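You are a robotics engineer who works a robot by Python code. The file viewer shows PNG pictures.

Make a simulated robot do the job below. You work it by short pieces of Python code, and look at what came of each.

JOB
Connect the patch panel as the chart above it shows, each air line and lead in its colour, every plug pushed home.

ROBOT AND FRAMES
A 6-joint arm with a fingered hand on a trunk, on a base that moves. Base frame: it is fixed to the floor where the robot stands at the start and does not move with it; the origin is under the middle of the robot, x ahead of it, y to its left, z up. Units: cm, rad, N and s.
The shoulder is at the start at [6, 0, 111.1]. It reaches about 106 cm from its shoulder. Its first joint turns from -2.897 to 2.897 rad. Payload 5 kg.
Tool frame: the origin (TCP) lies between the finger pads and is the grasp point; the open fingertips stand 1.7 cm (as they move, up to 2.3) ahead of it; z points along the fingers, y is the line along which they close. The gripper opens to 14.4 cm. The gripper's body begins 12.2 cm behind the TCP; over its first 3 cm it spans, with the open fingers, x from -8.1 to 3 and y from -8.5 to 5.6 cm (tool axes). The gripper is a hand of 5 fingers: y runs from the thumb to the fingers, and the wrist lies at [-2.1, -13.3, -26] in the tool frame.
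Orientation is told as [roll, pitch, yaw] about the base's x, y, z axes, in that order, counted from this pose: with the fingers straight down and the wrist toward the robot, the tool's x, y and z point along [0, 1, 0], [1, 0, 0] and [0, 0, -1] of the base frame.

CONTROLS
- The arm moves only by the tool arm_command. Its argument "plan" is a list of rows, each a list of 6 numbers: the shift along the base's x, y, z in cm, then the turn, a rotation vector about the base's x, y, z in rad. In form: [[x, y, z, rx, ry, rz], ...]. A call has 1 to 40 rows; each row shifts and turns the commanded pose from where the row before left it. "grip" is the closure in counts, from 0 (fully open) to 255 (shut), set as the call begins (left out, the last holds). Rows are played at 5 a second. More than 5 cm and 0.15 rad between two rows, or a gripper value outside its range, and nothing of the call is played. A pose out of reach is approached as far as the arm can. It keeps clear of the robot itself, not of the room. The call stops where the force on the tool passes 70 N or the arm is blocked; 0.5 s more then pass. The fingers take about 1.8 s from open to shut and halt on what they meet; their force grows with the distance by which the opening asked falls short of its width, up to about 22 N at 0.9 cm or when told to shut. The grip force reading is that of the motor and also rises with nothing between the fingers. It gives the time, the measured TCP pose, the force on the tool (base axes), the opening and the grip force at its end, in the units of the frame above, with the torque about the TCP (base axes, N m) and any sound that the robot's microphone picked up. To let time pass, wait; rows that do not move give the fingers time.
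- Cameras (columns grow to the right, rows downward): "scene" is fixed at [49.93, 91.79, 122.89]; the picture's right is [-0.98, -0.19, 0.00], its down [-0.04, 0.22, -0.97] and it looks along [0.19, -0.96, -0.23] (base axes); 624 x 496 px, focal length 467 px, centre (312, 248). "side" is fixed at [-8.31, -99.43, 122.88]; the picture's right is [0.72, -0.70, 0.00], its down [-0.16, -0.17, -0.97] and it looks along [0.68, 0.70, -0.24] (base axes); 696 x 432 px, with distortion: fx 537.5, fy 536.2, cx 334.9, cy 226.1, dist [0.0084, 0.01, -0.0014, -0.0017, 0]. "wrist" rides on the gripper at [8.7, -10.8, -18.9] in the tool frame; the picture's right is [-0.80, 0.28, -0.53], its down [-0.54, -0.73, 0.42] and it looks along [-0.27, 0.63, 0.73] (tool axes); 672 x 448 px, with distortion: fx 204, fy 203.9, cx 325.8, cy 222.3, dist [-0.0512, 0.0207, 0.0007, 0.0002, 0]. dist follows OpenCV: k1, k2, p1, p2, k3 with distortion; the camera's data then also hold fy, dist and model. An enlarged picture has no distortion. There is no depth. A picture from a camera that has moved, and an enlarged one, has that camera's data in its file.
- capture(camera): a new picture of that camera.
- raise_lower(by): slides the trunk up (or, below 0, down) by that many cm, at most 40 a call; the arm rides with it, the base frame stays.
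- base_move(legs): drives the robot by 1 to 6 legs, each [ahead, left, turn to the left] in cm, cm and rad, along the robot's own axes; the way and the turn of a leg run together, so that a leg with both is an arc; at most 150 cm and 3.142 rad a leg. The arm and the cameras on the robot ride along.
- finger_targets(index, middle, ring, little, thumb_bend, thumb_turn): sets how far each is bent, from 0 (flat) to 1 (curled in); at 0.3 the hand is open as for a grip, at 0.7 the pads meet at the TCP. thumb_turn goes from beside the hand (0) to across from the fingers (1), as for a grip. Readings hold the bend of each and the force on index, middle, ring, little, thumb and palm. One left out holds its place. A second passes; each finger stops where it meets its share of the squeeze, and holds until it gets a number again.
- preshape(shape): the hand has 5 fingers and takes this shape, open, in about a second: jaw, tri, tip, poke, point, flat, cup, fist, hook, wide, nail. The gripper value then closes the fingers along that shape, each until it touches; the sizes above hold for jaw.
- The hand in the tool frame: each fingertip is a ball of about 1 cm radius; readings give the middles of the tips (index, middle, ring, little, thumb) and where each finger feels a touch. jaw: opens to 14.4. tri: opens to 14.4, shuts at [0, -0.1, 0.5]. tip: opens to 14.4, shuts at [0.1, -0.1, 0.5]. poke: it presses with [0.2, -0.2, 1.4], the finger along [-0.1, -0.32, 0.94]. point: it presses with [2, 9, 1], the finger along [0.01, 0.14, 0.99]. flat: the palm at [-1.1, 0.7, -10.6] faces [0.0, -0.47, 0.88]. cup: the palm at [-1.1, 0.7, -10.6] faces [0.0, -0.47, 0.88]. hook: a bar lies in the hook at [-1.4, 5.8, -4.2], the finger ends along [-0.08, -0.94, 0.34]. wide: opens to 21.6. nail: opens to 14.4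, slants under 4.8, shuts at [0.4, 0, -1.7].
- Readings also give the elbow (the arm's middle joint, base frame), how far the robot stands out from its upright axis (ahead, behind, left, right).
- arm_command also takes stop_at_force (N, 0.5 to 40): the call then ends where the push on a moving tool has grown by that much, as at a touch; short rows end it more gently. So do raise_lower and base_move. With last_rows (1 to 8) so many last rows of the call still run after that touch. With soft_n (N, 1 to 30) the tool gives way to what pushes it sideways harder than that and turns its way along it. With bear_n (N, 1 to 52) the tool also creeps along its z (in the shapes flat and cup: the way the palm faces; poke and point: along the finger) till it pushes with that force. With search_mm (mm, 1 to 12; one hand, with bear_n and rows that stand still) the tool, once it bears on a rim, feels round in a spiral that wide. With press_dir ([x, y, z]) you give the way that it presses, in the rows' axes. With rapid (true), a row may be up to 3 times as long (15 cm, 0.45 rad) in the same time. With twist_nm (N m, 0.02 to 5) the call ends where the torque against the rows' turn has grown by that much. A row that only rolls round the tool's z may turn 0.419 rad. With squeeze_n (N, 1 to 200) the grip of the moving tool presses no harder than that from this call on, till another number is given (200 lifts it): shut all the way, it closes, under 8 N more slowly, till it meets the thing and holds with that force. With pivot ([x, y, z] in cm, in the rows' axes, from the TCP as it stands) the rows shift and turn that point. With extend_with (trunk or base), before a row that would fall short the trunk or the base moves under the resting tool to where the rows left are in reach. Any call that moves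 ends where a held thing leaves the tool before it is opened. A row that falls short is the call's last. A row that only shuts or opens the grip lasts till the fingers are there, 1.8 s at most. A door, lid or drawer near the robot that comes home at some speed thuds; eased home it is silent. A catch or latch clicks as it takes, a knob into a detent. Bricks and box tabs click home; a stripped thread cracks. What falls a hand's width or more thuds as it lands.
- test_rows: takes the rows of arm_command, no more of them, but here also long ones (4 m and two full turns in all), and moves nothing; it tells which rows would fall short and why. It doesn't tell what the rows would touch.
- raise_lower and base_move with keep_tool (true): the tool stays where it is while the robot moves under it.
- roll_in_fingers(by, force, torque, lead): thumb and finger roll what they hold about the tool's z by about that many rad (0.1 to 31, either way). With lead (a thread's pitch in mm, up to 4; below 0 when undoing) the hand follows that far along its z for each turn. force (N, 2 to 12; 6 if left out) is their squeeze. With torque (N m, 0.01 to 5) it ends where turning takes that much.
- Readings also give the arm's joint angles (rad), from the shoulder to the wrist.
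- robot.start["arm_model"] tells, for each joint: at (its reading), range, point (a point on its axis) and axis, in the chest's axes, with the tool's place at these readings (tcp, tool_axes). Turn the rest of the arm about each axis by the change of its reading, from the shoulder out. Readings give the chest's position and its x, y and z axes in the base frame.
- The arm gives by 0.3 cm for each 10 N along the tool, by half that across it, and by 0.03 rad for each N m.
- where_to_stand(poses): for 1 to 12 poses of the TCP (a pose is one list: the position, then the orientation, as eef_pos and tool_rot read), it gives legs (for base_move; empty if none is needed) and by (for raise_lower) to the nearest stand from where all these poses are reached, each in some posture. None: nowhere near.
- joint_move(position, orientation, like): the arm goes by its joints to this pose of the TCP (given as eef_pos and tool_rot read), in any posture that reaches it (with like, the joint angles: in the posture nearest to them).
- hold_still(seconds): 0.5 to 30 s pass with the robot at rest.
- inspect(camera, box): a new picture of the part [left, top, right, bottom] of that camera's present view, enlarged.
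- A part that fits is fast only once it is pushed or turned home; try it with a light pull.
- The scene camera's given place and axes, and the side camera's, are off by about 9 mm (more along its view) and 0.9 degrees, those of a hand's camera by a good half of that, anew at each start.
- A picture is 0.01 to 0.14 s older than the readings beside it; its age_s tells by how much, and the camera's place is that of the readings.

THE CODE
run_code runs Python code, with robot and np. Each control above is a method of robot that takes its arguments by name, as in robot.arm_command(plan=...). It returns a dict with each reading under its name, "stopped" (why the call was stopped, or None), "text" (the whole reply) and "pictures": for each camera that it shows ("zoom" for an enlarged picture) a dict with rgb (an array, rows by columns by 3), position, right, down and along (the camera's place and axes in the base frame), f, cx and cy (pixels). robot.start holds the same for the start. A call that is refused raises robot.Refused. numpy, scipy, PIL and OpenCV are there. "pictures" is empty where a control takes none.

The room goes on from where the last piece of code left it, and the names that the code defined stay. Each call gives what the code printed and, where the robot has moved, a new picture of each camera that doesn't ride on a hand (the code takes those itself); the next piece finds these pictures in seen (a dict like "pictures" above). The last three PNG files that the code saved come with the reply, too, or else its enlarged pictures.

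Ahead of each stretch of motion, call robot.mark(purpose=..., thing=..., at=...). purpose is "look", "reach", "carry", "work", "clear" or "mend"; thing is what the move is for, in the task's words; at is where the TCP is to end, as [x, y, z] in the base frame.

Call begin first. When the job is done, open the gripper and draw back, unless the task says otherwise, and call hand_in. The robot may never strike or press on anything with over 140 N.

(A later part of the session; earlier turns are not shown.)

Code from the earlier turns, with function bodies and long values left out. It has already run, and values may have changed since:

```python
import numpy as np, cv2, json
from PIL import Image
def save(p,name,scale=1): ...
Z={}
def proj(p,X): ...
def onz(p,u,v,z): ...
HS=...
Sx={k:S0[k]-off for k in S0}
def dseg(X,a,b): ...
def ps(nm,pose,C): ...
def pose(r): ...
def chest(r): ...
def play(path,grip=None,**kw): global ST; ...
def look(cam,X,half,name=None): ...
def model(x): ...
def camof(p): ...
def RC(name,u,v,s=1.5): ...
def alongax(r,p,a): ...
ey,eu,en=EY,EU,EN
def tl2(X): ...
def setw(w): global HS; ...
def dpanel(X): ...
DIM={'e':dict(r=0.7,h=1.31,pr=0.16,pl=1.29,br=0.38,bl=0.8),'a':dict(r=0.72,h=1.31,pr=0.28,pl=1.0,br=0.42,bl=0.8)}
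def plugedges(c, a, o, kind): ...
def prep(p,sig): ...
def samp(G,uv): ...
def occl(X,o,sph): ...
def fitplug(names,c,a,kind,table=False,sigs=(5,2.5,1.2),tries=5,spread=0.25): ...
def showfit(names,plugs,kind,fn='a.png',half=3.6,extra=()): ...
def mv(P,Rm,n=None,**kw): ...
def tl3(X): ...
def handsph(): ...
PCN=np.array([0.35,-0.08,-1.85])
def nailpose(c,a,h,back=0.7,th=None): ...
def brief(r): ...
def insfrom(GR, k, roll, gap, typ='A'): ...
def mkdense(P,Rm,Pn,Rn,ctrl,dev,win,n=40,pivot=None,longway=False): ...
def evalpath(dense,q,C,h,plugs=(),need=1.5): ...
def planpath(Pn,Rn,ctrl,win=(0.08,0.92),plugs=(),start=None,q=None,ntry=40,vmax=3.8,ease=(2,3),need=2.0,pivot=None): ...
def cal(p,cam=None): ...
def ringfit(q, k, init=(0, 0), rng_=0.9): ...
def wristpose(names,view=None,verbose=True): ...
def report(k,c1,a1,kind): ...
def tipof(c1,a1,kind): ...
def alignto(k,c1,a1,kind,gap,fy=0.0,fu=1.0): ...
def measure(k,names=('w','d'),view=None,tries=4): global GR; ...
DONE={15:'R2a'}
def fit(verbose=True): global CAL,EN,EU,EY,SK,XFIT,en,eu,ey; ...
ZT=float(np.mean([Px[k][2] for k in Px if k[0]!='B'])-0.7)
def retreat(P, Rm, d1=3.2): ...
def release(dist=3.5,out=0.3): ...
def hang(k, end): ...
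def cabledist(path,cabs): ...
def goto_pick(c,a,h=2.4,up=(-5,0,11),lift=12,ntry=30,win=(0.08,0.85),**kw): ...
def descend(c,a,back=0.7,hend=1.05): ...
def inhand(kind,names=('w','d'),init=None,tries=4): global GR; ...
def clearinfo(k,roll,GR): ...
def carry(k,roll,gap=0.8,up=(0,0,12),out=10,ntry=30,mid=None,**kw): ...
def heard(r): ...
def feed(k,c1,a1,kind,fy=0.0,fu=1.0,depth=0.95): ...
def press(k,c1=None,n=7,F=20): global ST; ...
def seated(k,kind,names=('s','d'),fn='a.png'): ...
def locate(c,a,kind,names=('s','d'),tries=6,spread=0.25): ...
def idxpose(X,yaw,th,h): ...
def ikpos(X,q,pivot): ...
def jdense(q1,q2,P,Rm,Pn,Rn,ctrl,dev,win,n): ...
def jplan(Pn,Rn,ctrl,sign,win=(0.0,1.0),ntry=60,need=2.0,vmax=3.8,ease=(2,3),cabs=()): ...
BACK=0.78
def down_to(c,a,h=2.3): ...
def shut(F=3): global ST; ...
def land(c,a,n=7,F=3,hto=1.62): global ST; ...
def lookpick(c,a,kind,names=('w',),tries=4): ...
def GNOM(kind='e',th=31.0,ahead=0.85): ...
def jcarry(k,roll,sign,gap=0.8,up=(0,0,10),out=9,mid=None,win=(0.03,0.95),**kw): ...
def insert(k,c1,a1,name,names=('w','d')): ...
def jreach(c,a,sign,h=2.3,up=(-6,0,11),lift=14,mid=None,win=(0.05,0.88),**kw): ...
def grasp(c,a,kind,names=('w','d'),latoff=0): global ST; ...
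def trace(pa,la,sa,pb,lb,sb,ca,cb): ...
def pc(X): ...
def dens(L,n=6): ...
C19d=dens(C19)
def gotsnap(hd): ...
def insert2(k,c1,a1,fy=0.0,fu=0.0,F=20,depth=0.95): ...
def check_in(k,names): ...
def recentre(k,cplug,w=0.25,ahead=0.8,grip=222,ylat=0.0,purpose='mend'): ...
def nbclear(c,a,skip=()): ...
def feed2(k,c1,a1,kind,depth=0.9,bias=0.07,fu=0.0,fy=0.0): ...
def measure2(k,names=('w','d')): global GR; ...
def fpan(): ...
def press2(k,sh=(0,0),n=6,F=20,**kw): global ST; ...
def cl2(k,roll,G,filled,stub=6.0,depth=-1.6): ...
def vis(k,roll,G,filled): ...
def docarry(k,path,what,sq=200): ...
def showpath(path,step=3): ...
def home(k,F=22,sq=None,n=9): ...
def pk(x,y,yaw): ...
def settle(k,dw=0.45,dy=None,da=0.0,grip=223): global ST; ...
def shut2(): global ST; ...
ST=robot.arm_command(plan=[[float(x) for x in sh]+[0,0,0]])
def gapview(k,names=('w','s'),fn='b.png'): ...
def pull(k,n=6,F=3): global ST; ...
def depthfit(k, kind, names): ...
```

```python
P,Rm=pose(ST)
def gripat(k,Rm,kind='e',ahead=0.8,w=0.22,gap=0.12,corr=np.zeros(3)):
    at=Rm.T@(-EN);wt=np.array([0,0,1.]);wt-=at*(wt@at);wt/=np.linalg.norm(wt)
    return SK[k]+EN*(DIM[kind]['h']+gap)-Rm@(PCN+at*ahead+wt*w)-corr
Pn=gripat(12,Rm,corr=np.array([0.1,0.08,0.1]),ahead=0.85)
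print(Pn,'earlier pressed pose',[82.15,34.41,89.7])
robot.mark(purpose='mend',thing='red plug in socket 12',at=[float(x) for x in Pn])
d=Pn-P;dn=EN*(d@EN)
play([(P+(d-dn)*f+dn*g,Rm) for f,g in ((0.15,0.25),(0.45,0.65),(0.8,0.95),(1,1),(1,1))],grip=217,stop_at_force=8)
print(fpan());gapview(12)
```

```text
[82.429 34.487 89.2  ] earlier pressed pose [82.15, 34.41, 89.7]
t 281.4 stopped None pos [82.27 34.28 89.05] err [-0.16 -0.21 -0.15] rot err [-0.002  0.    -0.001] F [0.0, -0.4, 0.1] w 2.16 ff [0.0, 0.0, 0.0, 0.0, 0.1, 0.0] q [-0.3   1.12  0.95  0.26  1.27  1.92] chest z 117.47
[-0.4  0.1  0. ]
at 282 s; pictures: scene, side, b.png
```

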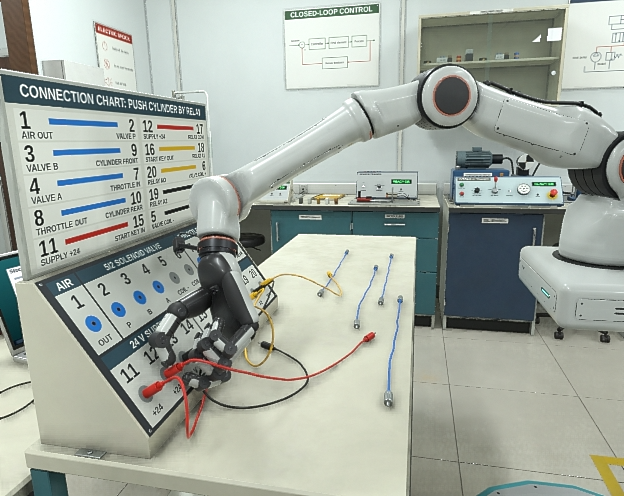

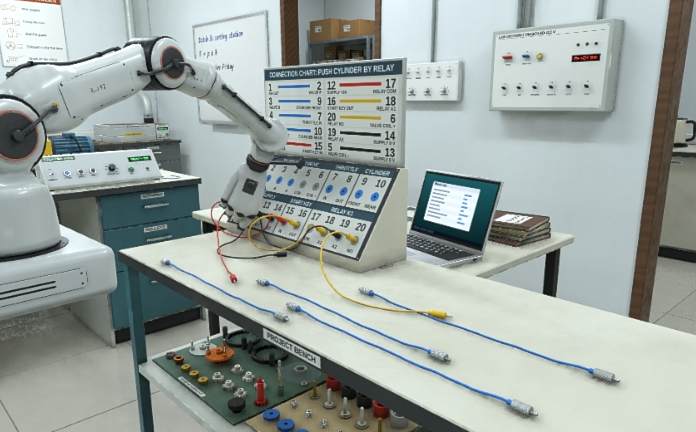

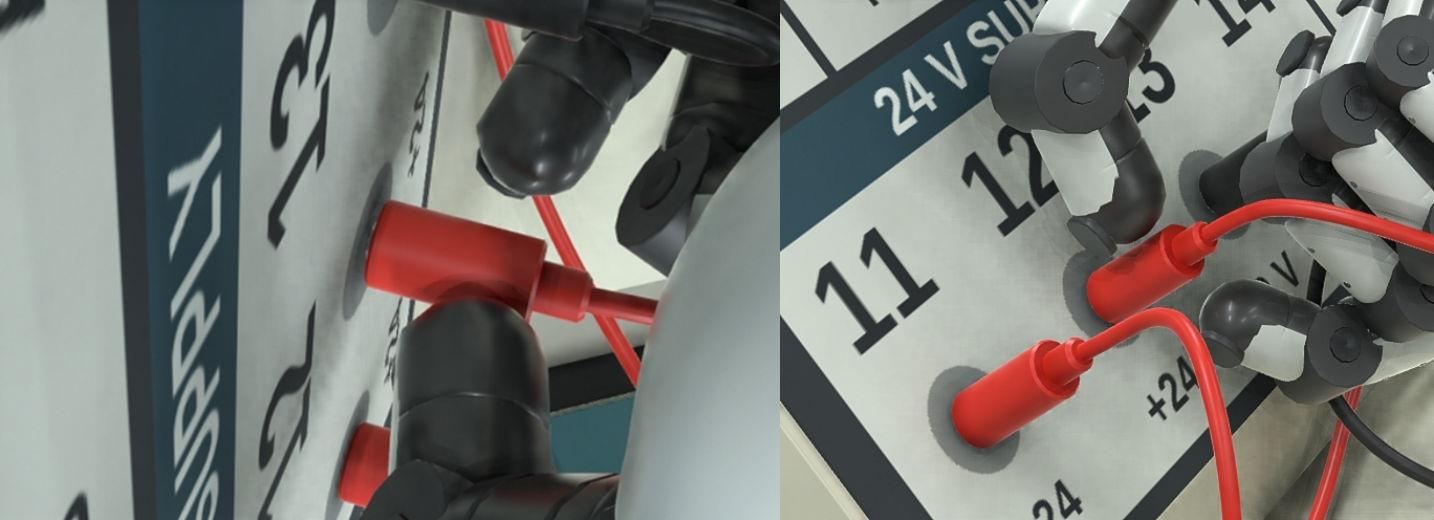

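```python
sh=EU*0.22+EY*0.15
ST=robot.arm_command(plan=[[float(x) for x in sh]+[0,0,0]])
shut2();f=fpan();print(f)
hd=press2(12,tuple(np.clip(f[:2]*0.05,-0.2,0.2)),n=7,F=21)
look('scene',SK[12]+EN*0.6,2.2,'s');print('pressed',depthfit(12,'e',['s']))
def ease(k,res=1.5):
    global ST
    f=fpan();P0b,_=pose(ST);d=EN*max(0,f[2]-res)*0.028
    ST=robot.arm_command(plan=[[float(x) for x in d*g]+[0,0,0] for g in (0.45,0.35,0.2)])
    print('ease: F',fpan(),'moved %.2f'%((pose(ST)[0]-P0b)@EN),heard(ST))
ease(12)
gapview(12);print('eased',depthfit(12,'e',['s']))
```

```text
{'t': 283.8, 'stopped': None, 'eef_pos': [82.29, 34.4, 89.27], 'force': [0.4, -0.2, -1.0], 'mean force': [-0.36, -0.35, 0.13], 'width': 0.66, 'grip_force': 21.9, 'finger forces': [19.0, 0.1, 0.1, 0.0, 18.6, 0.0], 'touch': [[0.42, 0.68, -1.55], None, None, None, [0.14, -0.8, -1.65]]} tips [0.44, 1.22, -1.65] [0.31, -1.66, -1.78] []
[-0.2 -0.6 -0.9]
press: F(y,u,n) [-1.3 -0.6 20.3] moved [ 0.06 -0.03 -0.43] ff 21.6 20.9 w 0.76 [0.44, 1.22, -1.65] [0.1, -1.48, -1.9] stopped None []
pressed (0.09, 7.2)
ease: F [-0.7 -0.9  9.1] moved 0.09 []
eased (0.11, 7.7)
at 286 s; pictures: scene, side, b.png
```

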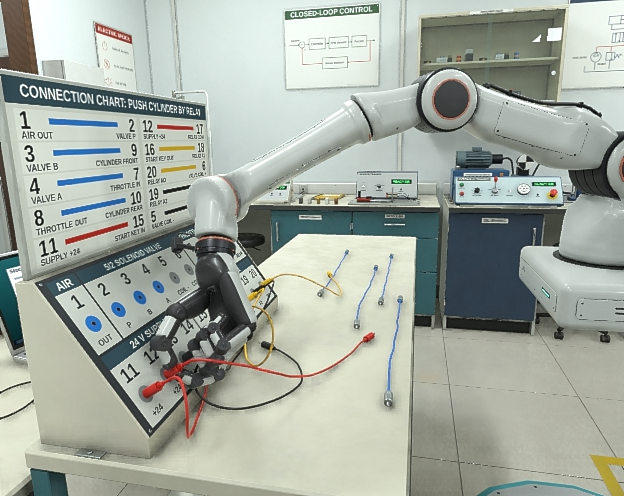

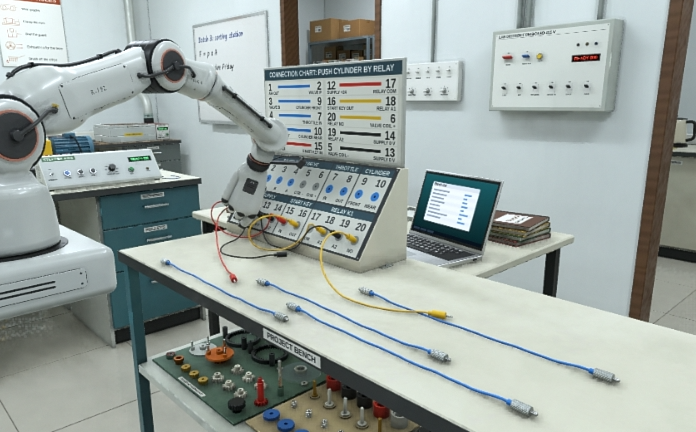

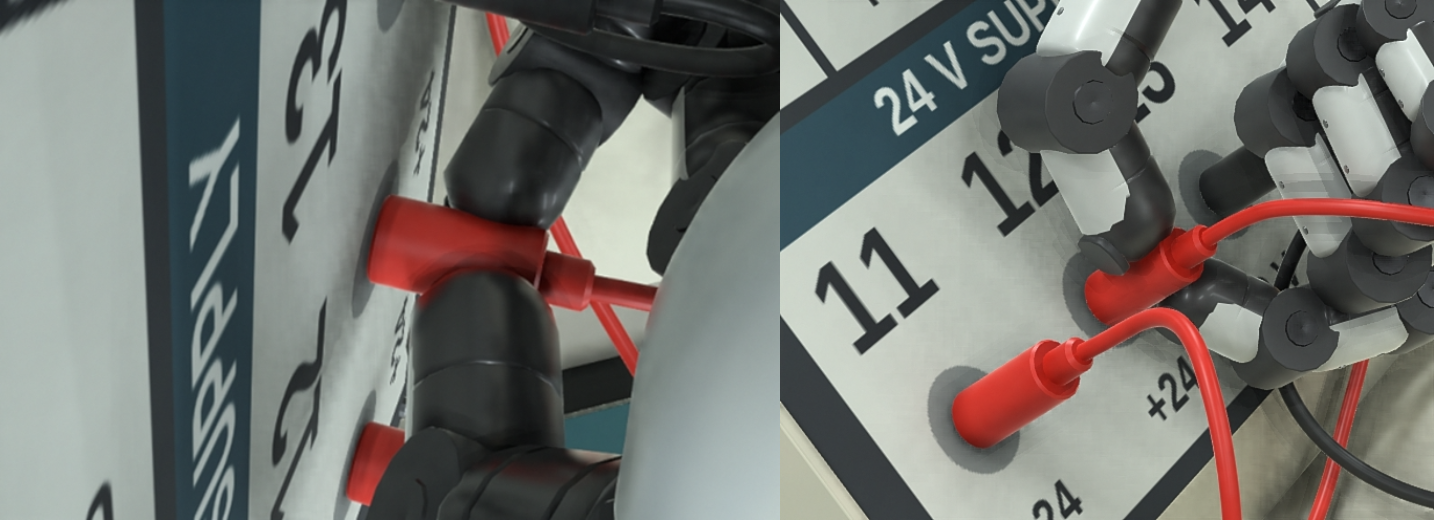

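```python
def ease(k,res=1.5,kc=0.045):
    global ST
    f=fpan();P0b,_=pose(ST);d=EN*max(0,f[2]-res)*kc
    ST=robot.arm_command(plan=[[float(x) for x in d*g]+[0,0,0] for g in (0.55,0.45)])
    print('ease: F',fpan(),'moved %.2f'%((pose(ST)[0]-P0b)@EN),heard(ST))
ease(12);release()
gapview(12);print('free',depthfit(12,'e',['s']),'11',depthfit(11,'e',['s']),'13',depthfit(13,'e',['s']))
```

```text
ease: F [0.1 0.4 2.2] moved 0.07 []
t 289.5 stopped None pos [79.73 32.08 91.73] err [-0.12  0.03 -0.02] rot err [ 0.005 -0.002  0.005] F [-0.1, 0.1, 0.7] w 2.46 ff [0.1, 0.0, 0.1, 0.1, 0.0, 0.1] q [-0.28  0.97  1.15  0.3   1.23  1.87] chest z 117.43
free (0.1, 10.3) 11 (0.09, 11.7) 13 (0.13, 14.7)
at 290 s; pictures: scene, side, b.png
```

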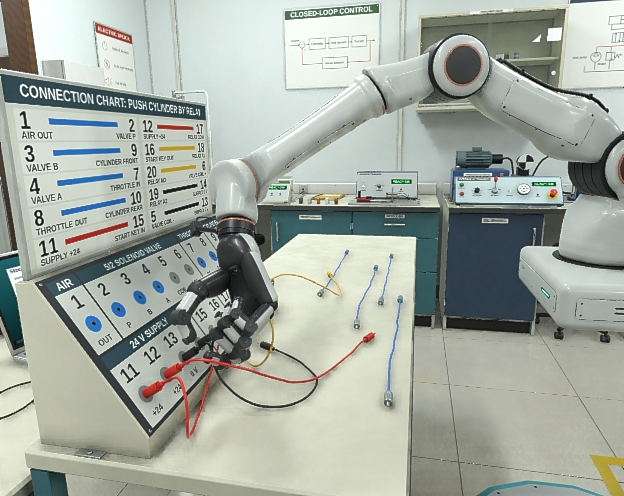

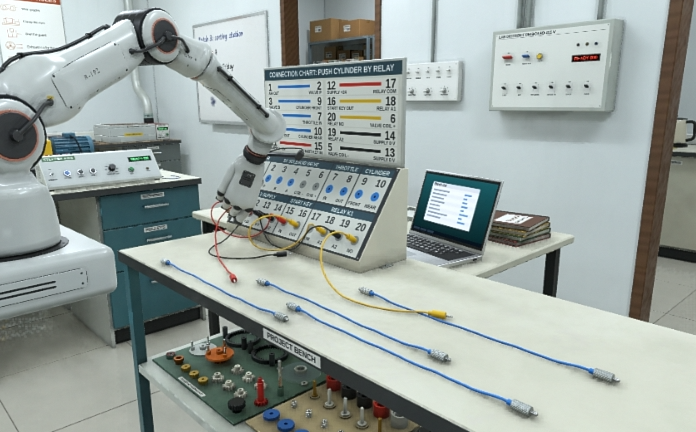

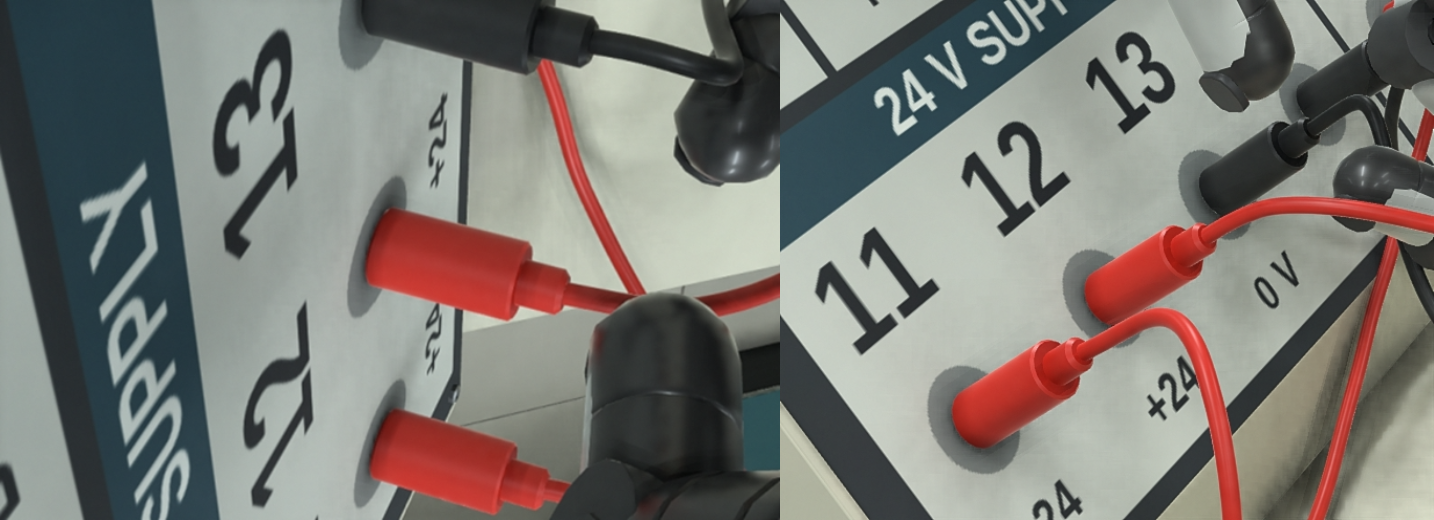

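```python
p=robot.inspect(camera='wrist',box=[200,90,500,290])['pictures']['zoom'];save(p,'a.png',1.3)
ps_=robot.inspect(camera='scene',box=[160,270,400,440])['pictures']['zoom'];save(ps_,'b.png',1.7)
pd_=robot.inspect(camera='side',box=[195,190,345,295])['pictures']['zoom'];save(pd_,'c.png',1.6)
```

```text
at 290 s; pictures: a.png, b.png, c.png
```

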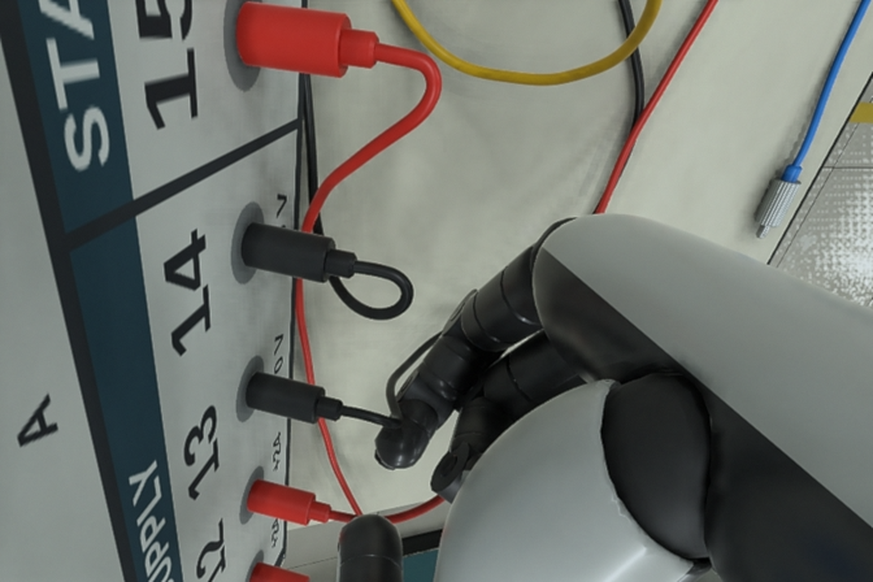

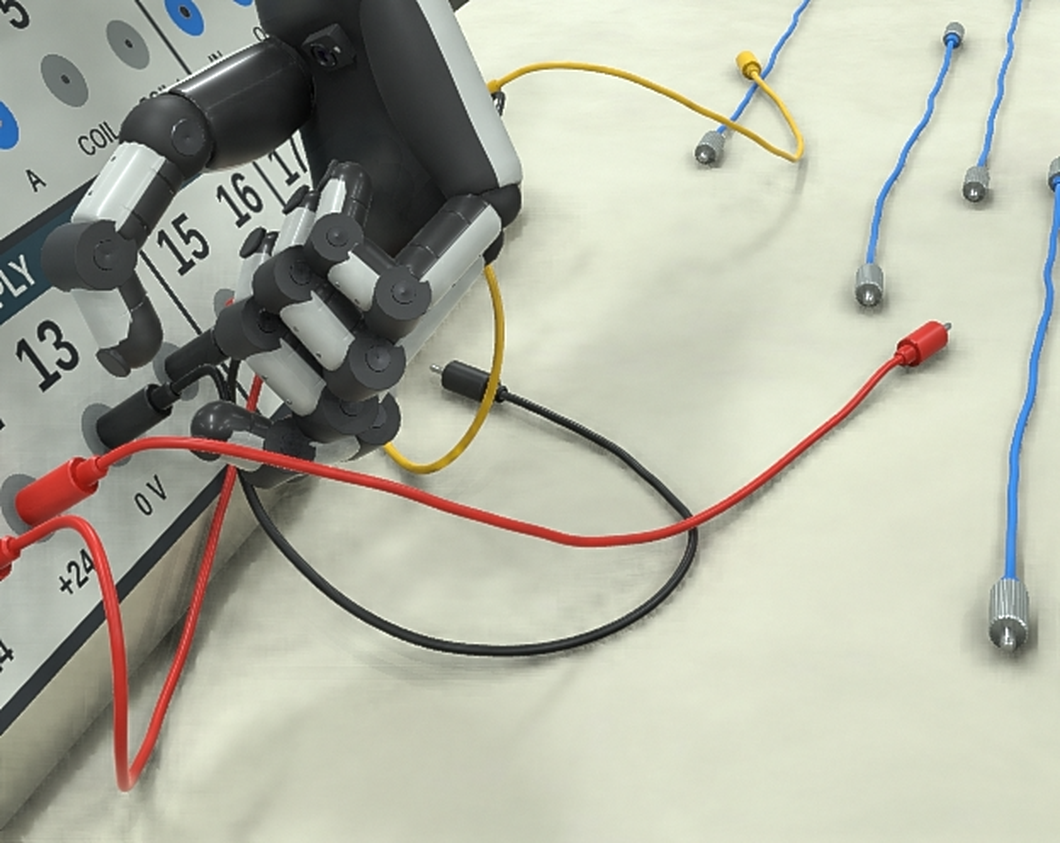

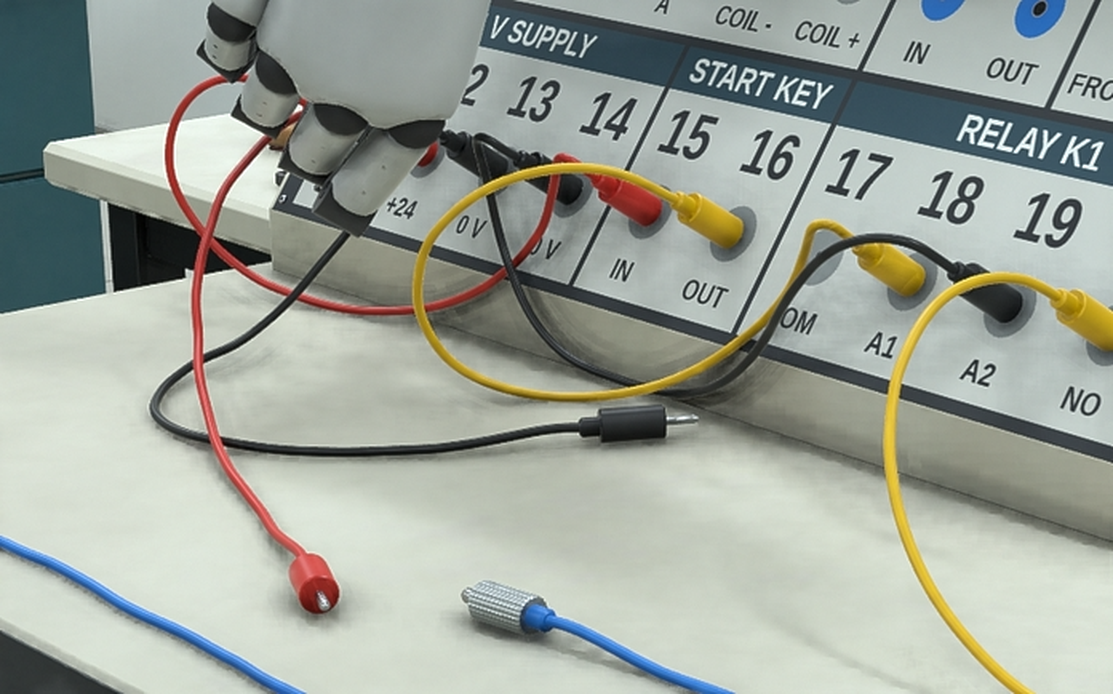

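```python
g=onz(cal(pd_,'side'),632/1.6,423/1.6,ZT+0.7);print(g)
cK,aK=locate(g,np.array([0.7,-0.7,0]),'e',('s','d'),tries=8)
LY=trace(pd_,[(680,200),(640,180),(590,168),(530,173),(470,200),(430,245),(418,300),(435,345),(480,382),(540,398),(610,394)],1.6,ps_,[(470,235),(490,270),(498,310),(497,370),(485,415),(460,455),(425,470),(400,462),(385,445)],1.7,'side','scene')
print(LY.round(1))
g=onz(cal(pd_,'side'),314/1.6,582/1.6,ZT+0.7);print(g)
Z['dK']=Z['d'];Z['sK']=Z['s']
import shutil;shutil.copy('a.png','k.png')
cR,aR=locate(g,np.array([-0.5,-0.85,0]),'e',('s','d'),tries=8)
```

```text
[75.923  8.347 82.695]
plug [75.863  8.313 82.695] [ 0.87  -0.493  0.   ] yaw -29.5 score 104
[[76.7  7.  90.6]
 [76.2  8.8 91.2]
 [75.4 10.8 91.8]
 [74.5 12.9 92. ]
 [73.1 14.7 91.2]
 [72.2 16.3 89.3]
 [72.2 17.3 86.8]
 [73.1 17.5 84.8]
 [73.9 15.7 83.4]
 [76.7 15.4 82.2]
 [78.5 13.3 82.1]]
[56.117  1.119 82.695]
plug [55.989  0.932 82.695] [-0.431 -0.902  0.   ] yaw -115.6 score 115
at 290 s; pictures: k.png, a.png
```

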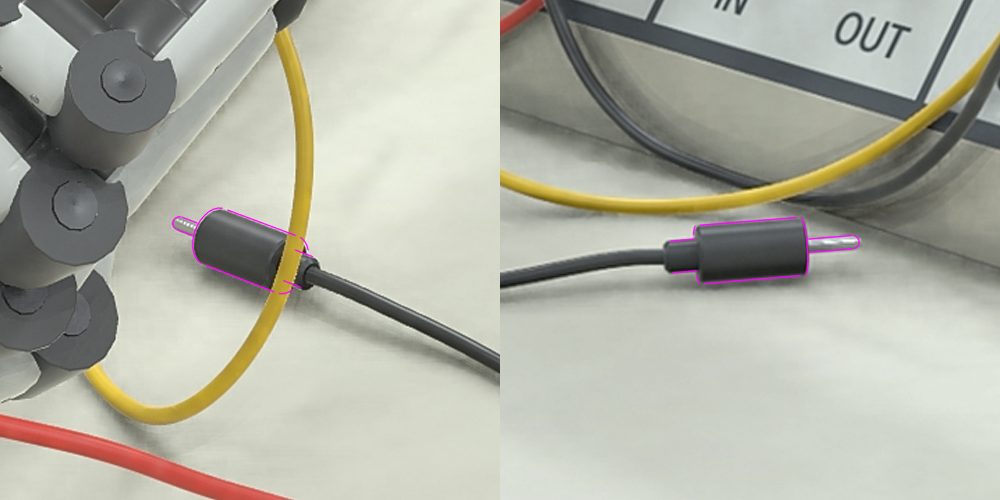

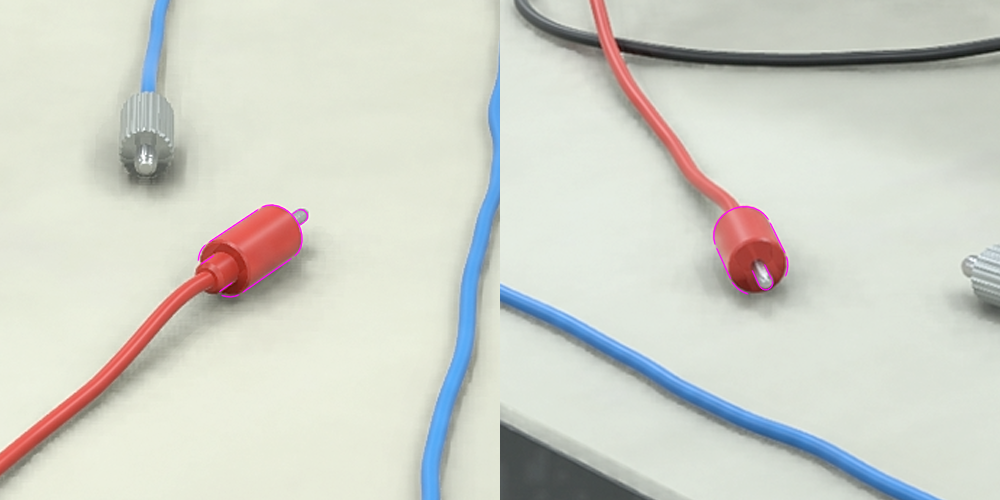

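```python
LY=np.vstack([SK[16]+EN*3.4,SK[16]+EN*5.2+EY*0.5,LY[3:]]);CY=dens(LY)
def room(Pn,Rn,cabs={},filled=None,w=2.2):
    setw(w);X=Pn+HS[:,:3]@Rn.T;dp=dpanel(X)-HS[:,3];s='panel %.1f(%d)'%(dp.min(),dp.argmin())
    for j in (filled or DONE):
        d1=dseg(X,Sx[j],Sx[j]+en*3.4)-0.6-HS[:,3];d2=dseg(X,Sx[j]+en*3.4,Sx[j]+en*6)-0.2-HS[:,3]
        if min(d1.min(),d2.min())<1.5: s+=' | %d: %.1f stub %.1f(%d)'%(j,d1.min(),d2.min(),d2.argmin())
    for nm,Cb in cabs.items():
        d=np.linalg.norm(X[:,None]-Cb[None],axis=2).min(1)-HS[:,3]-0.18;s+=' | %s '%nm+str([(int(i),round(float(d[i]),1)) for i in np.argsort(d)[:3]])
    return s
for yaw in (-29.5,-20,-10,0):
    av=np.array([np.cos(np.radians(yaw)),np.sin(np.radians(yaw)),0])
    for back,h in ((0.78,1.3),(0.78,2.5),(4,3),(8,5)):
        print(yaw,back,h,room(*nailpose(cK,av,h,back),{'Y':CY,'K':C19d}))
ps('K2a',nailpose(cK,aK,1.3,BACK),chest(ST)[0])
```

```text
-29.5 0.78 1.3 panel 2.0(6) | Y [(8, -1.3), (9, -0.4), (6, 0.3)] | K [(6, 1.4), (5, 2.3), (0, 4.0)]
-29.5 0.78 2.5 panel 2.0(6) | Y [(8, -1.7), (9, 0.6), (7, 1.4)] | K [(6, 2.0), (5, 2.2), (0, 3.5)]
-29.5 4 3 panel 4.8(6) | Y [(7, -0.8), (8, 0.2), (6, 0.7)] | K [(6, 4.4), (5, 5.4), (0, 6.3)]
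-29.5 8 5 panel 8.7(6) | Y [(6, -0.4), (5, 2.6), (7, 2.8)] | K [(6, 8.2), (5, 9.7), (0, 10.2)]
-20 0.78 1.3 panel 2.9(6) | Y [(8, -1.6), (9, 0.1), (6, 0.6)] | K [(6, 2.3), (5, 2.6), (0, 3.8)]
-20 0.78 2.5 panel 2.9(6) | Y [(8, -1.9), (7, 0.4), (9, 1.0)] | K [(5, 2.6), (6, 2.7), (0, 3.3)]
-20 4 3 panel 5.9(6) | Y [(7, -1.0), (6, 0.7), (8, 1.0)] | K [(6, 5.5), (5, 5.8), (0, 6.2)]
-20 8 5 panel 10.0(6) | Y [(6, 1.1), (7, 3.5), (5, 3.9)] | K [(6, 9.4), (1, 10.0), (0, 10.0)]
-10 0.78 1.3 panel 3.8(6) | Y [(8, -0.6), (7, 0.3), (6, 0.6)] | K [(5, 3.0), (6, 3.2), (0, 3.5)]
-10 0.78 2.5 panel 3.8(6) | Y [(8, -0.7), (7, -0.4), (6, 1.4)] | K [(5, 2.9), (0, 3.0), (1, 3.3)]
-10 4 3 panel 7.0(6) | Y [(7, 0.5), (6, 1.4), (8, 2.2)] | K [(1, 5.8), (0, 5.9), (5, 6.2)]
-10 8 5 panel 11.2(6) | Y [(6, 2.7), (7, 4.7), (5, 5.3)] | K [(1, 9.2), (0, 9.6), (2, 10.0)]
0 0.78 1.3 panel 4.2(1) | Y [(7, 0.5), (8, 0.6), (6, 0.7)] | K [(2, 3.2), (3, 3.2), (0, 3.3)]
0 0.78 2.5 panel 4.2(1) | Y [(7, -0.1), (8, 0.5), (6, 1.3)] | K [(2, 2.4), (0, 2.7), (1, 2.8)]
0 4 3 panel 7.4(1) | Y [(7, 2.0), (6, 2.4), (8, 3.5)] | K [(2, 5.1), (1, 5.1), (0, 5.6)]
0 8 5 panel 11.6(1) | Y [(6, 4.3), (7, 6.1), (5, 6.6)] | K [(1, 8.2), (2, 8.8), (0, 9.0)]
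K2a                [-0.5   1.12  1.25 -1.23  1.53  2.77]   [-0.5   1.12  1.25  2.81 -1.53  0.52]
at 290 s; pictures: none, as the robot has not moved
```

```python
def yv(d): return np.array([np.cos(np.radians(d)),np.sin(np.radians(d)),0])
aH=yv(-23)
Pn,Rn=nailpose(cK,aH,2.5,BACK+0.2);P,Rm=pose(ST);setw(2.3);A_=P+Rm@PCN;B_=Pn+Rn@PCN
LR=trace(pd_,[(265,145),(230,180),(205,240),(196,310),(200,380),(215,445),(250,495),(295,550)],1.6,ps_,[(105,465),(160,442),(240,450),(330,475),(420,497),(500,523),(580,542),(660,533),(720,510),(790,460),(850,408),(900,360)],1.7,'side','scene')
LR=np.vstack([SK[12]+EN*3.4,SK[12]+EN*5.5,LR]);print(LR.round(1));CR=dens(LR)
path=jplan(Pn,Rn,[A_+[-10,-2,10],np.array([60,10,101]),np.array([63,6,90]),B_+[-6,-1.5,1.5]],+1,win=(0.05,0.72))
print(cabledist(path,[CY]));print(cabledist(path,[CR]));showpath(path,2)
```

```text
[[81.3 33.1 90.7]
 [79.5 33.2 91.9]
 [74.9 32.2 90.7]
 [72.4 31.2 89.7]
 [69.8 29.2 87.8]
 [67.5 26.5 85.7]
 [65.3 22.8 83.8]
 [62.9 18.1 82.6]
 [61.4 13.3 81.9]
 [61.   9.8 80.7]]
jplan cost 18.9 dev [-0.27 -0.05  0.2 ] rows 18 clear [1.6 2.8 1.6] from [-0.28  0.97  1.15  0.3   1.23  1.87] to [-0.51  1.04  1.38 -1.26  1.41  2.8 ] | every row is in reach
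[ 5.1  5.9  7.1  7.4  7.9  7.9  8.1  8.5  8.6  8.7  8.1  6.9  5.1  3.5  2.  -0.6 -1.  -1.9]
[ 2.   3.2  5.7  8.   9.9 11.4 12.4 12.9 13.2 13.1 12.9 11.9 10.1  8.4  5.9  4.6  4.9  5.3]
[78.4 30.1 93.5] z [ 0.32  0.81 -0.49] a [ 0.84 -0.02 -0.54] [6.7 6.  2.1]
[73.8 27.4 96.9] z [ 0.3   0.75 -0.6 ] a [ 0.84 -0.08 -0.54] [10.5 11.6  7. ]
[70.3 23.9 98.2] z [ 0.29  0.6  -0.75] a [ 0.86 -0.17 -0.49] [12.4 15.1 10.5]
[67.9 20.5 98.3] z [ 0.31  0.43 -0.85] a [ 0.88 -0.24 -0.4 ] [13.1 16.9 12.1]
[66.2 17.1 97.6] z [ 0.35  0.24 -0.91] a [ 0.92 -0.28 -0.29] [13.1 17.8 12.8]
[65.1 13.5 95.9] z [ 0.39  0.06 -0.92] a [ 0.94 -0.28 -0.18] [12.2 17.4 12.7]
[65.4  9.5 92.2] z [ 0.42 -0.13 -0.9 ] a [ 0.96 -0.27 -0.08] [ 9.4 14.6 11.3]
[69.6  7.7 87. ] z [ 0.44 -0.22 -0.87] a [ 0.95 -0.3  -0.03] [3.8 8.5 7.8]
[74.   8.5 84.8] z [ 0.48 -0.21 -0.85] a [ 0.95 -0.32  0.01] [1.8 3.7 4.3]
at 290 s; pictures: scene, side
```

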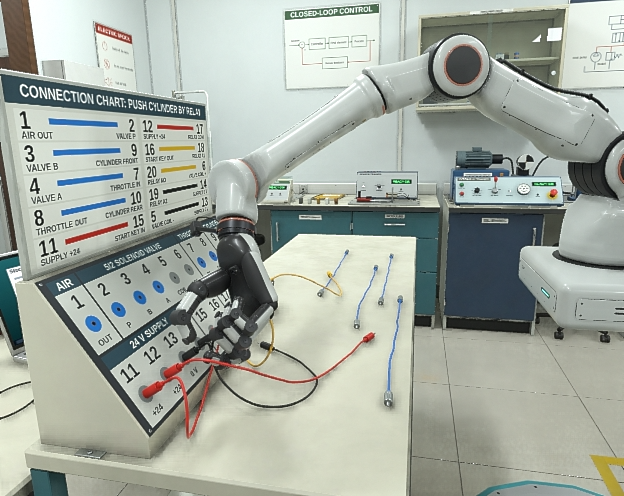

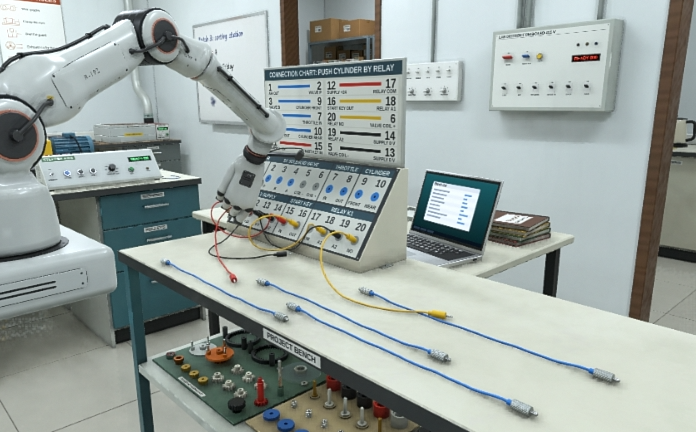

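```python
robot.mark(purpose='reach',thing='loose plug of the black lead',at=[float(x) for x in path[-1][0]])
play(path,grip=215)
c,a=lookpick(cK,aK,'e')
p=look('side',cK+[-2,2,4],9);save(p,'b.png',1.3)
p=look('scene',cK+[-2,2,4],9);save(p,'c.png',1.3)
```

```text
t 293.6 stopped None pos [75.71  8.45 82.66] err [ 0.15  0.09 -0.08] rot err [-0.     0.004  0.003] F [-0.3, -0.1, -0.2] w 2.14 ff [0.0, 0.1, 0.1, 0.1, 0.0, 0.0] q [-0.51  1.05  1.37 -1.26  1.42  2.79] chest z 117.44
plug [75.699  8.127 82.695] [ 0.86 -0.51  0.  ] score 31 pinch rel (along,lat,h) [-0.84 -0.27  2.42] yaw off 7.8
at 294 s; pictures: scene, side, p.png, b.png, c.png
```

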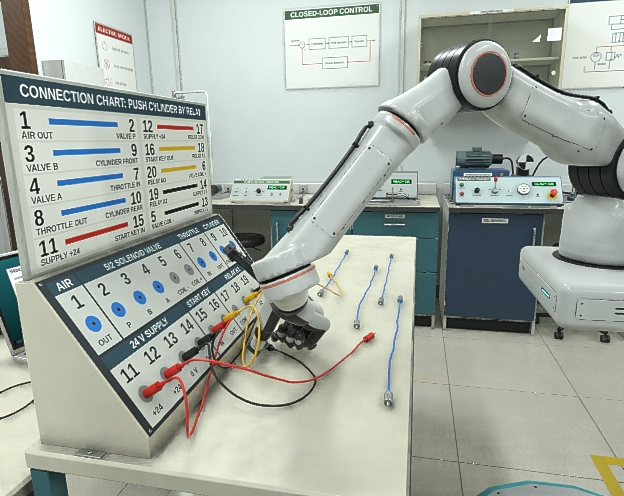

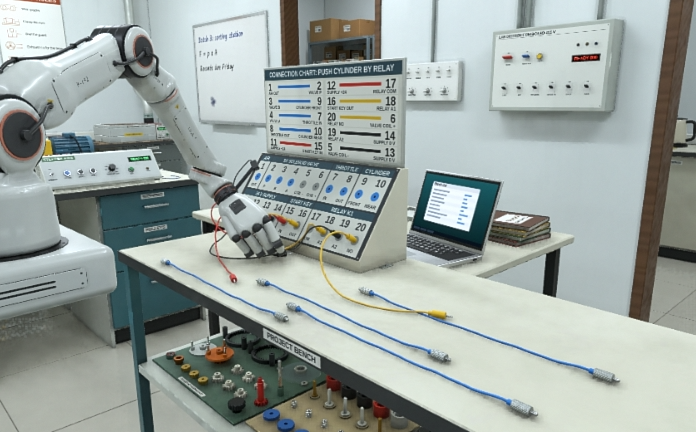

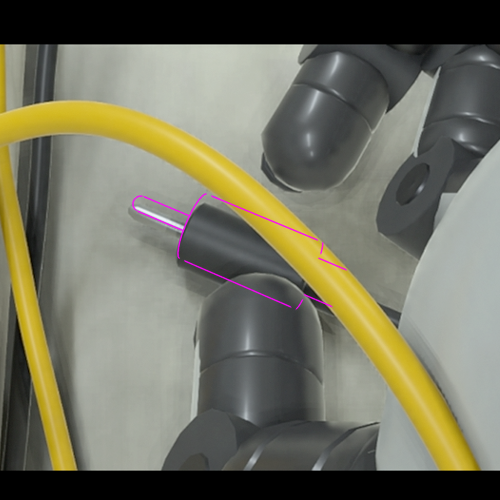

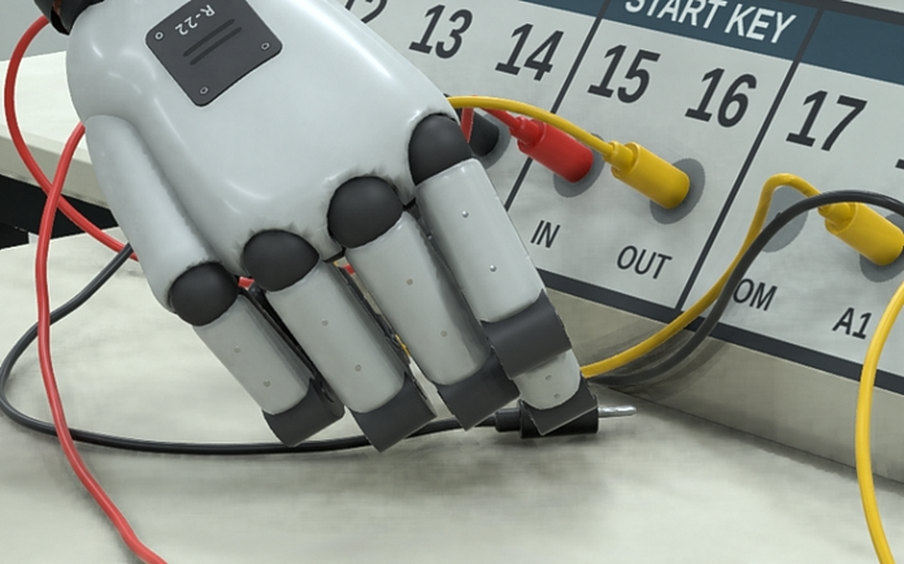

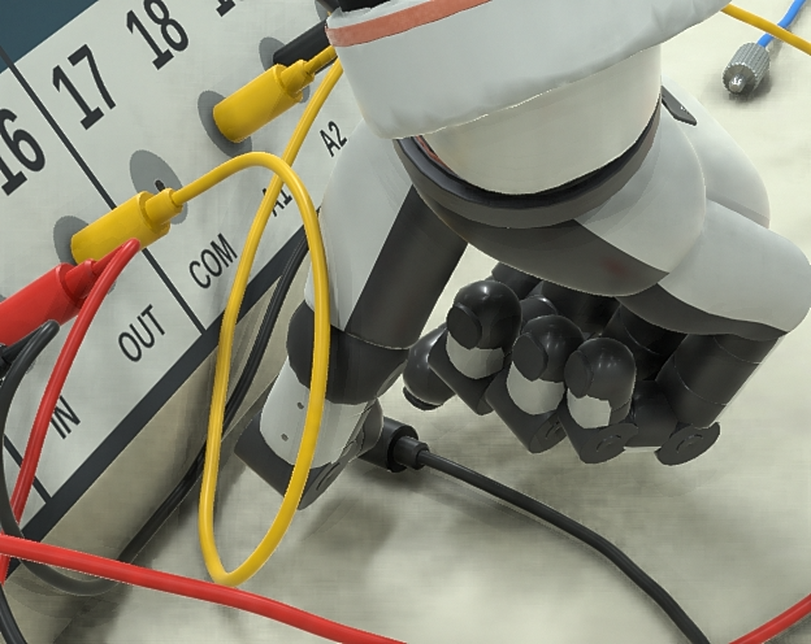

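```python
c=np.array([75.78,8.24,ZT+0.7]);a=yv(-25)
grasp(c,a,'e',('w','s'))
```

```text
landed h 1.26 along -0.80 lat -0.04 F [0.1, -0.6, 3.7] [-0.23, -0.47, 2.24] ff [3.0, 0.0, 0.1, 0.1, 0.8, 0.0] touch [[-0.28, 1.42, -0.72], None, None, None, [-0.38, -2.62, -0.83]]
{'t': 296.6, 'stopped': None, 'eef_pos': [75.62, 8.25, 81.53], 'force': [0.3, 0.8, 2.3], 'mean force': [0.18, 0.08, 2.82], 'width': 1.02, 'grip_force': 4.8, 'finger forces': [2.5, 0.1, 0.1, 0.1, 5.4, 0.0], 'touch': [[0.32, 0.47, -1.5], None, None, None, [-0.05, -1.39, -1.22]]} tips [0.5, 1.22, -1.6] [0.28, -1.72, -1.88] []
at 297 s; pictures: scene, side, a.png
```

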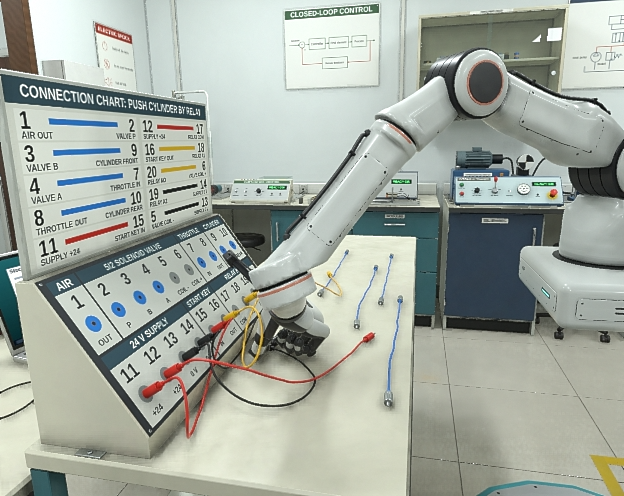

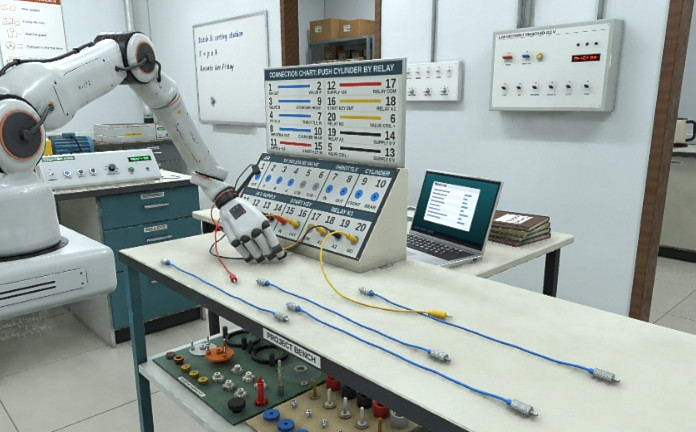

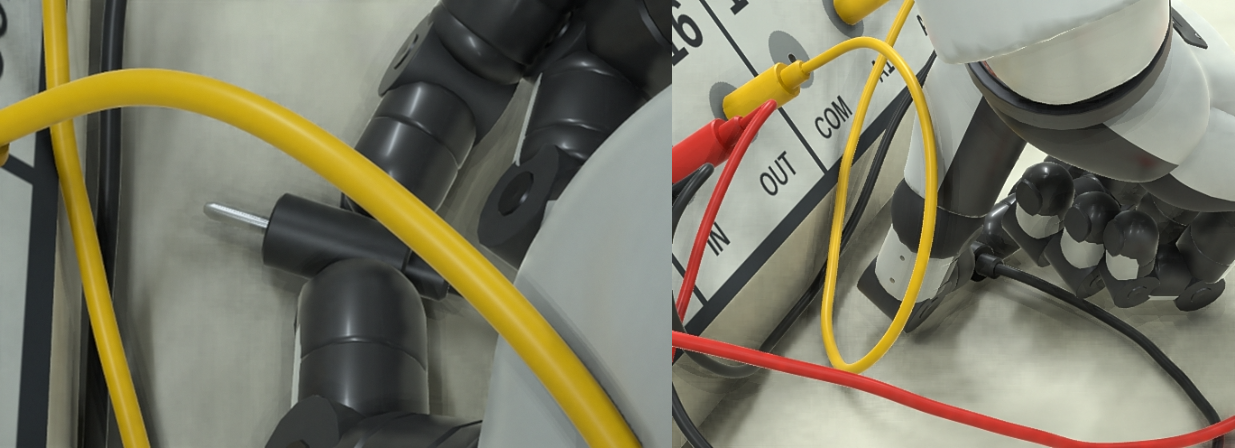

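```python
GR=GNOM('e',th=31,ahead=0.8)
cl2(5,-100,GR,list(DONE))
P,Rm=pose(ST);A_=P+Rm@PCN
path=jcarry(5,-100,+1,up=(-7,-1,3),out=10,mid=[(62,7,96),(68,12,106)],win=(0.12,0.95))
showpath(path,2);print(cabledist(path,[CY]))
```

```text
5 -100 cam 1.3/5.4 table 11.8 {} [0.03 1.04 1.03 0.58 1.45 1.62]
jplan cost 22.9 dev [-0.29 -0.21  0.33] rows 20 clear [0.4 2.7 4. ] from [-0.51  1.08  1.33 -1.25  1.44  2.81] to [0.03 0.95 1.15 0.6  1.42 1.6 ] | every row is in reach
[73.8  8.4 83.9] z [ 0.47 -0.23 -0.85] a [ 0.92 -0.4   0.01] [1.  4.  4.8]
[69.2  8.1 88.4] z [ 0.44 -0.19 -0.88] a [ 0.92 -0.38 -0.04] [5.5 9.3 7.4]
[67.4  8.9 94.6] z [ 0.44 -0.03 -0.9 ] a [ 0.9  -0.41 -0.12] [11.  14.4  9.7]
[68.4 10.1 98.8] z [ 0.45  0.14 -0.88] a [ 0.87 -0.44 -0.21] [14.5 16.3 11.7]
[ 70.3  11.4 101.7] z [ 0.45  0.3  -0.84] a [ 0.83 -0.44 -0.33] [16.6 16.5 12.2]
[ 72.7  12.5 103.5] z [ 0.45  0.46 -0.77] a [ 0.8  -0.4  -0.45] [17.9 15.7 11.8]
[ 75.4  13.5 104.5] z [ 0.45  0.61 -0.65] a [ 0.78 -0.31 -0.54] [18.6 13.8 10.7]
[ 78.5  14.5 104.8] z [ 0.47  0.73 -0.48] a [ 0.78 -0.2  -0.6 ] [18.2 11.2  9.6]
[ 82.3  15.2 104. ] z [ 0.51  0.81 -0.29] a [ 0.79 -0.08 -0.61] [16.6  8.2  7.2]
[ 86.1  15.5 101.7] z [ 0.53  0.83 -0.18] a [ 0.81 -0.02 -0.58] [13.9  4.1  4.4]
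[-1.  -0.1  2.3  3.   5.1  7.1  8.4  9.3  9.4  9.6  9.3  9.   8.8  8.7  8.5  7.6  6.7  5.8  5.   4.4]
at 297 s; pictures: scene, side
```

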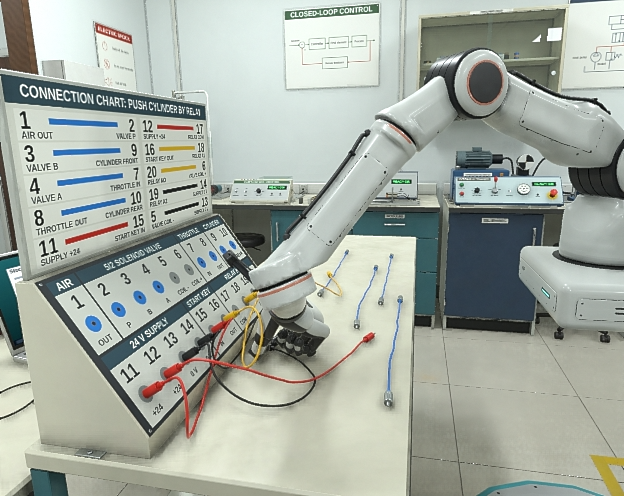

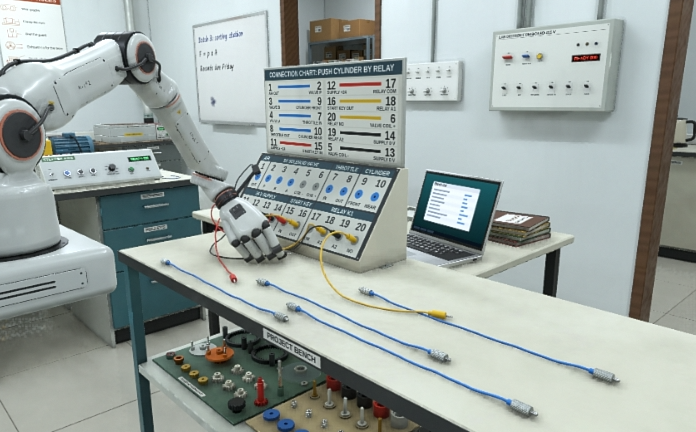

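```python
docarry(5,path,'black lead plug',sq=14)
c1,a1=measure2(5,('w','s'))
```

```text
t 301.3 stopped None pos [ 87.56  17.3  100.73] err [-0.07  0.07 -0.08] rot err [ 0.003 -0.002  0.004] F [0.3, -0.1, -0.9] w 0.54 ff [9.9, 0.0, 0.1, 0.1, 10.5, 0.1] q [0.03 0.95 1.16 0.6  1.42 1.59] chest z 117.36
{'t': 301.3, 'stopped': None, 'eef_pos': [87.56, 17.3, 100.73], 'force': [0.3, -0.1, -0.9], 'mean force': None, 'width': 0.54, 'grip_force': 6.3, 'finger forces': [9.9, 0.0, 0.1, 0.1, 10.5, 0.1], 'touch': [[0.3, 0.49, -1.39], None, None, None, [0.24, -0.82, -1.51]]} tips [0.54, 1.24, -1.52] [0.34, -1.67, -1.86] []
wrist rings [1, 2, 3, 4, 5, 6, 12, 2, 3, 4, 5, 6, 7, 13, 14, 15, 16] corr [ 0.094  0.07   0.195 -0.     0.004  0.001] res 0.023354074017568394
tip (y,u,n) [0.17 0.08 0.58] axis err deg (y,u) [0.5 0.4] tool c [ 0.82  -0.245 -0.646] a [ 0.855 -0.024  0.518]
tip (y,u,n) [0.16 0.08 0.58] axis err deg (y,u) [0.2 0.5] tool c [ 0.823 -0.246 -0.649] a [ 0.857 -0.026  0.515]
score 81
at 301 s; pictures: scene, side, a.png
```

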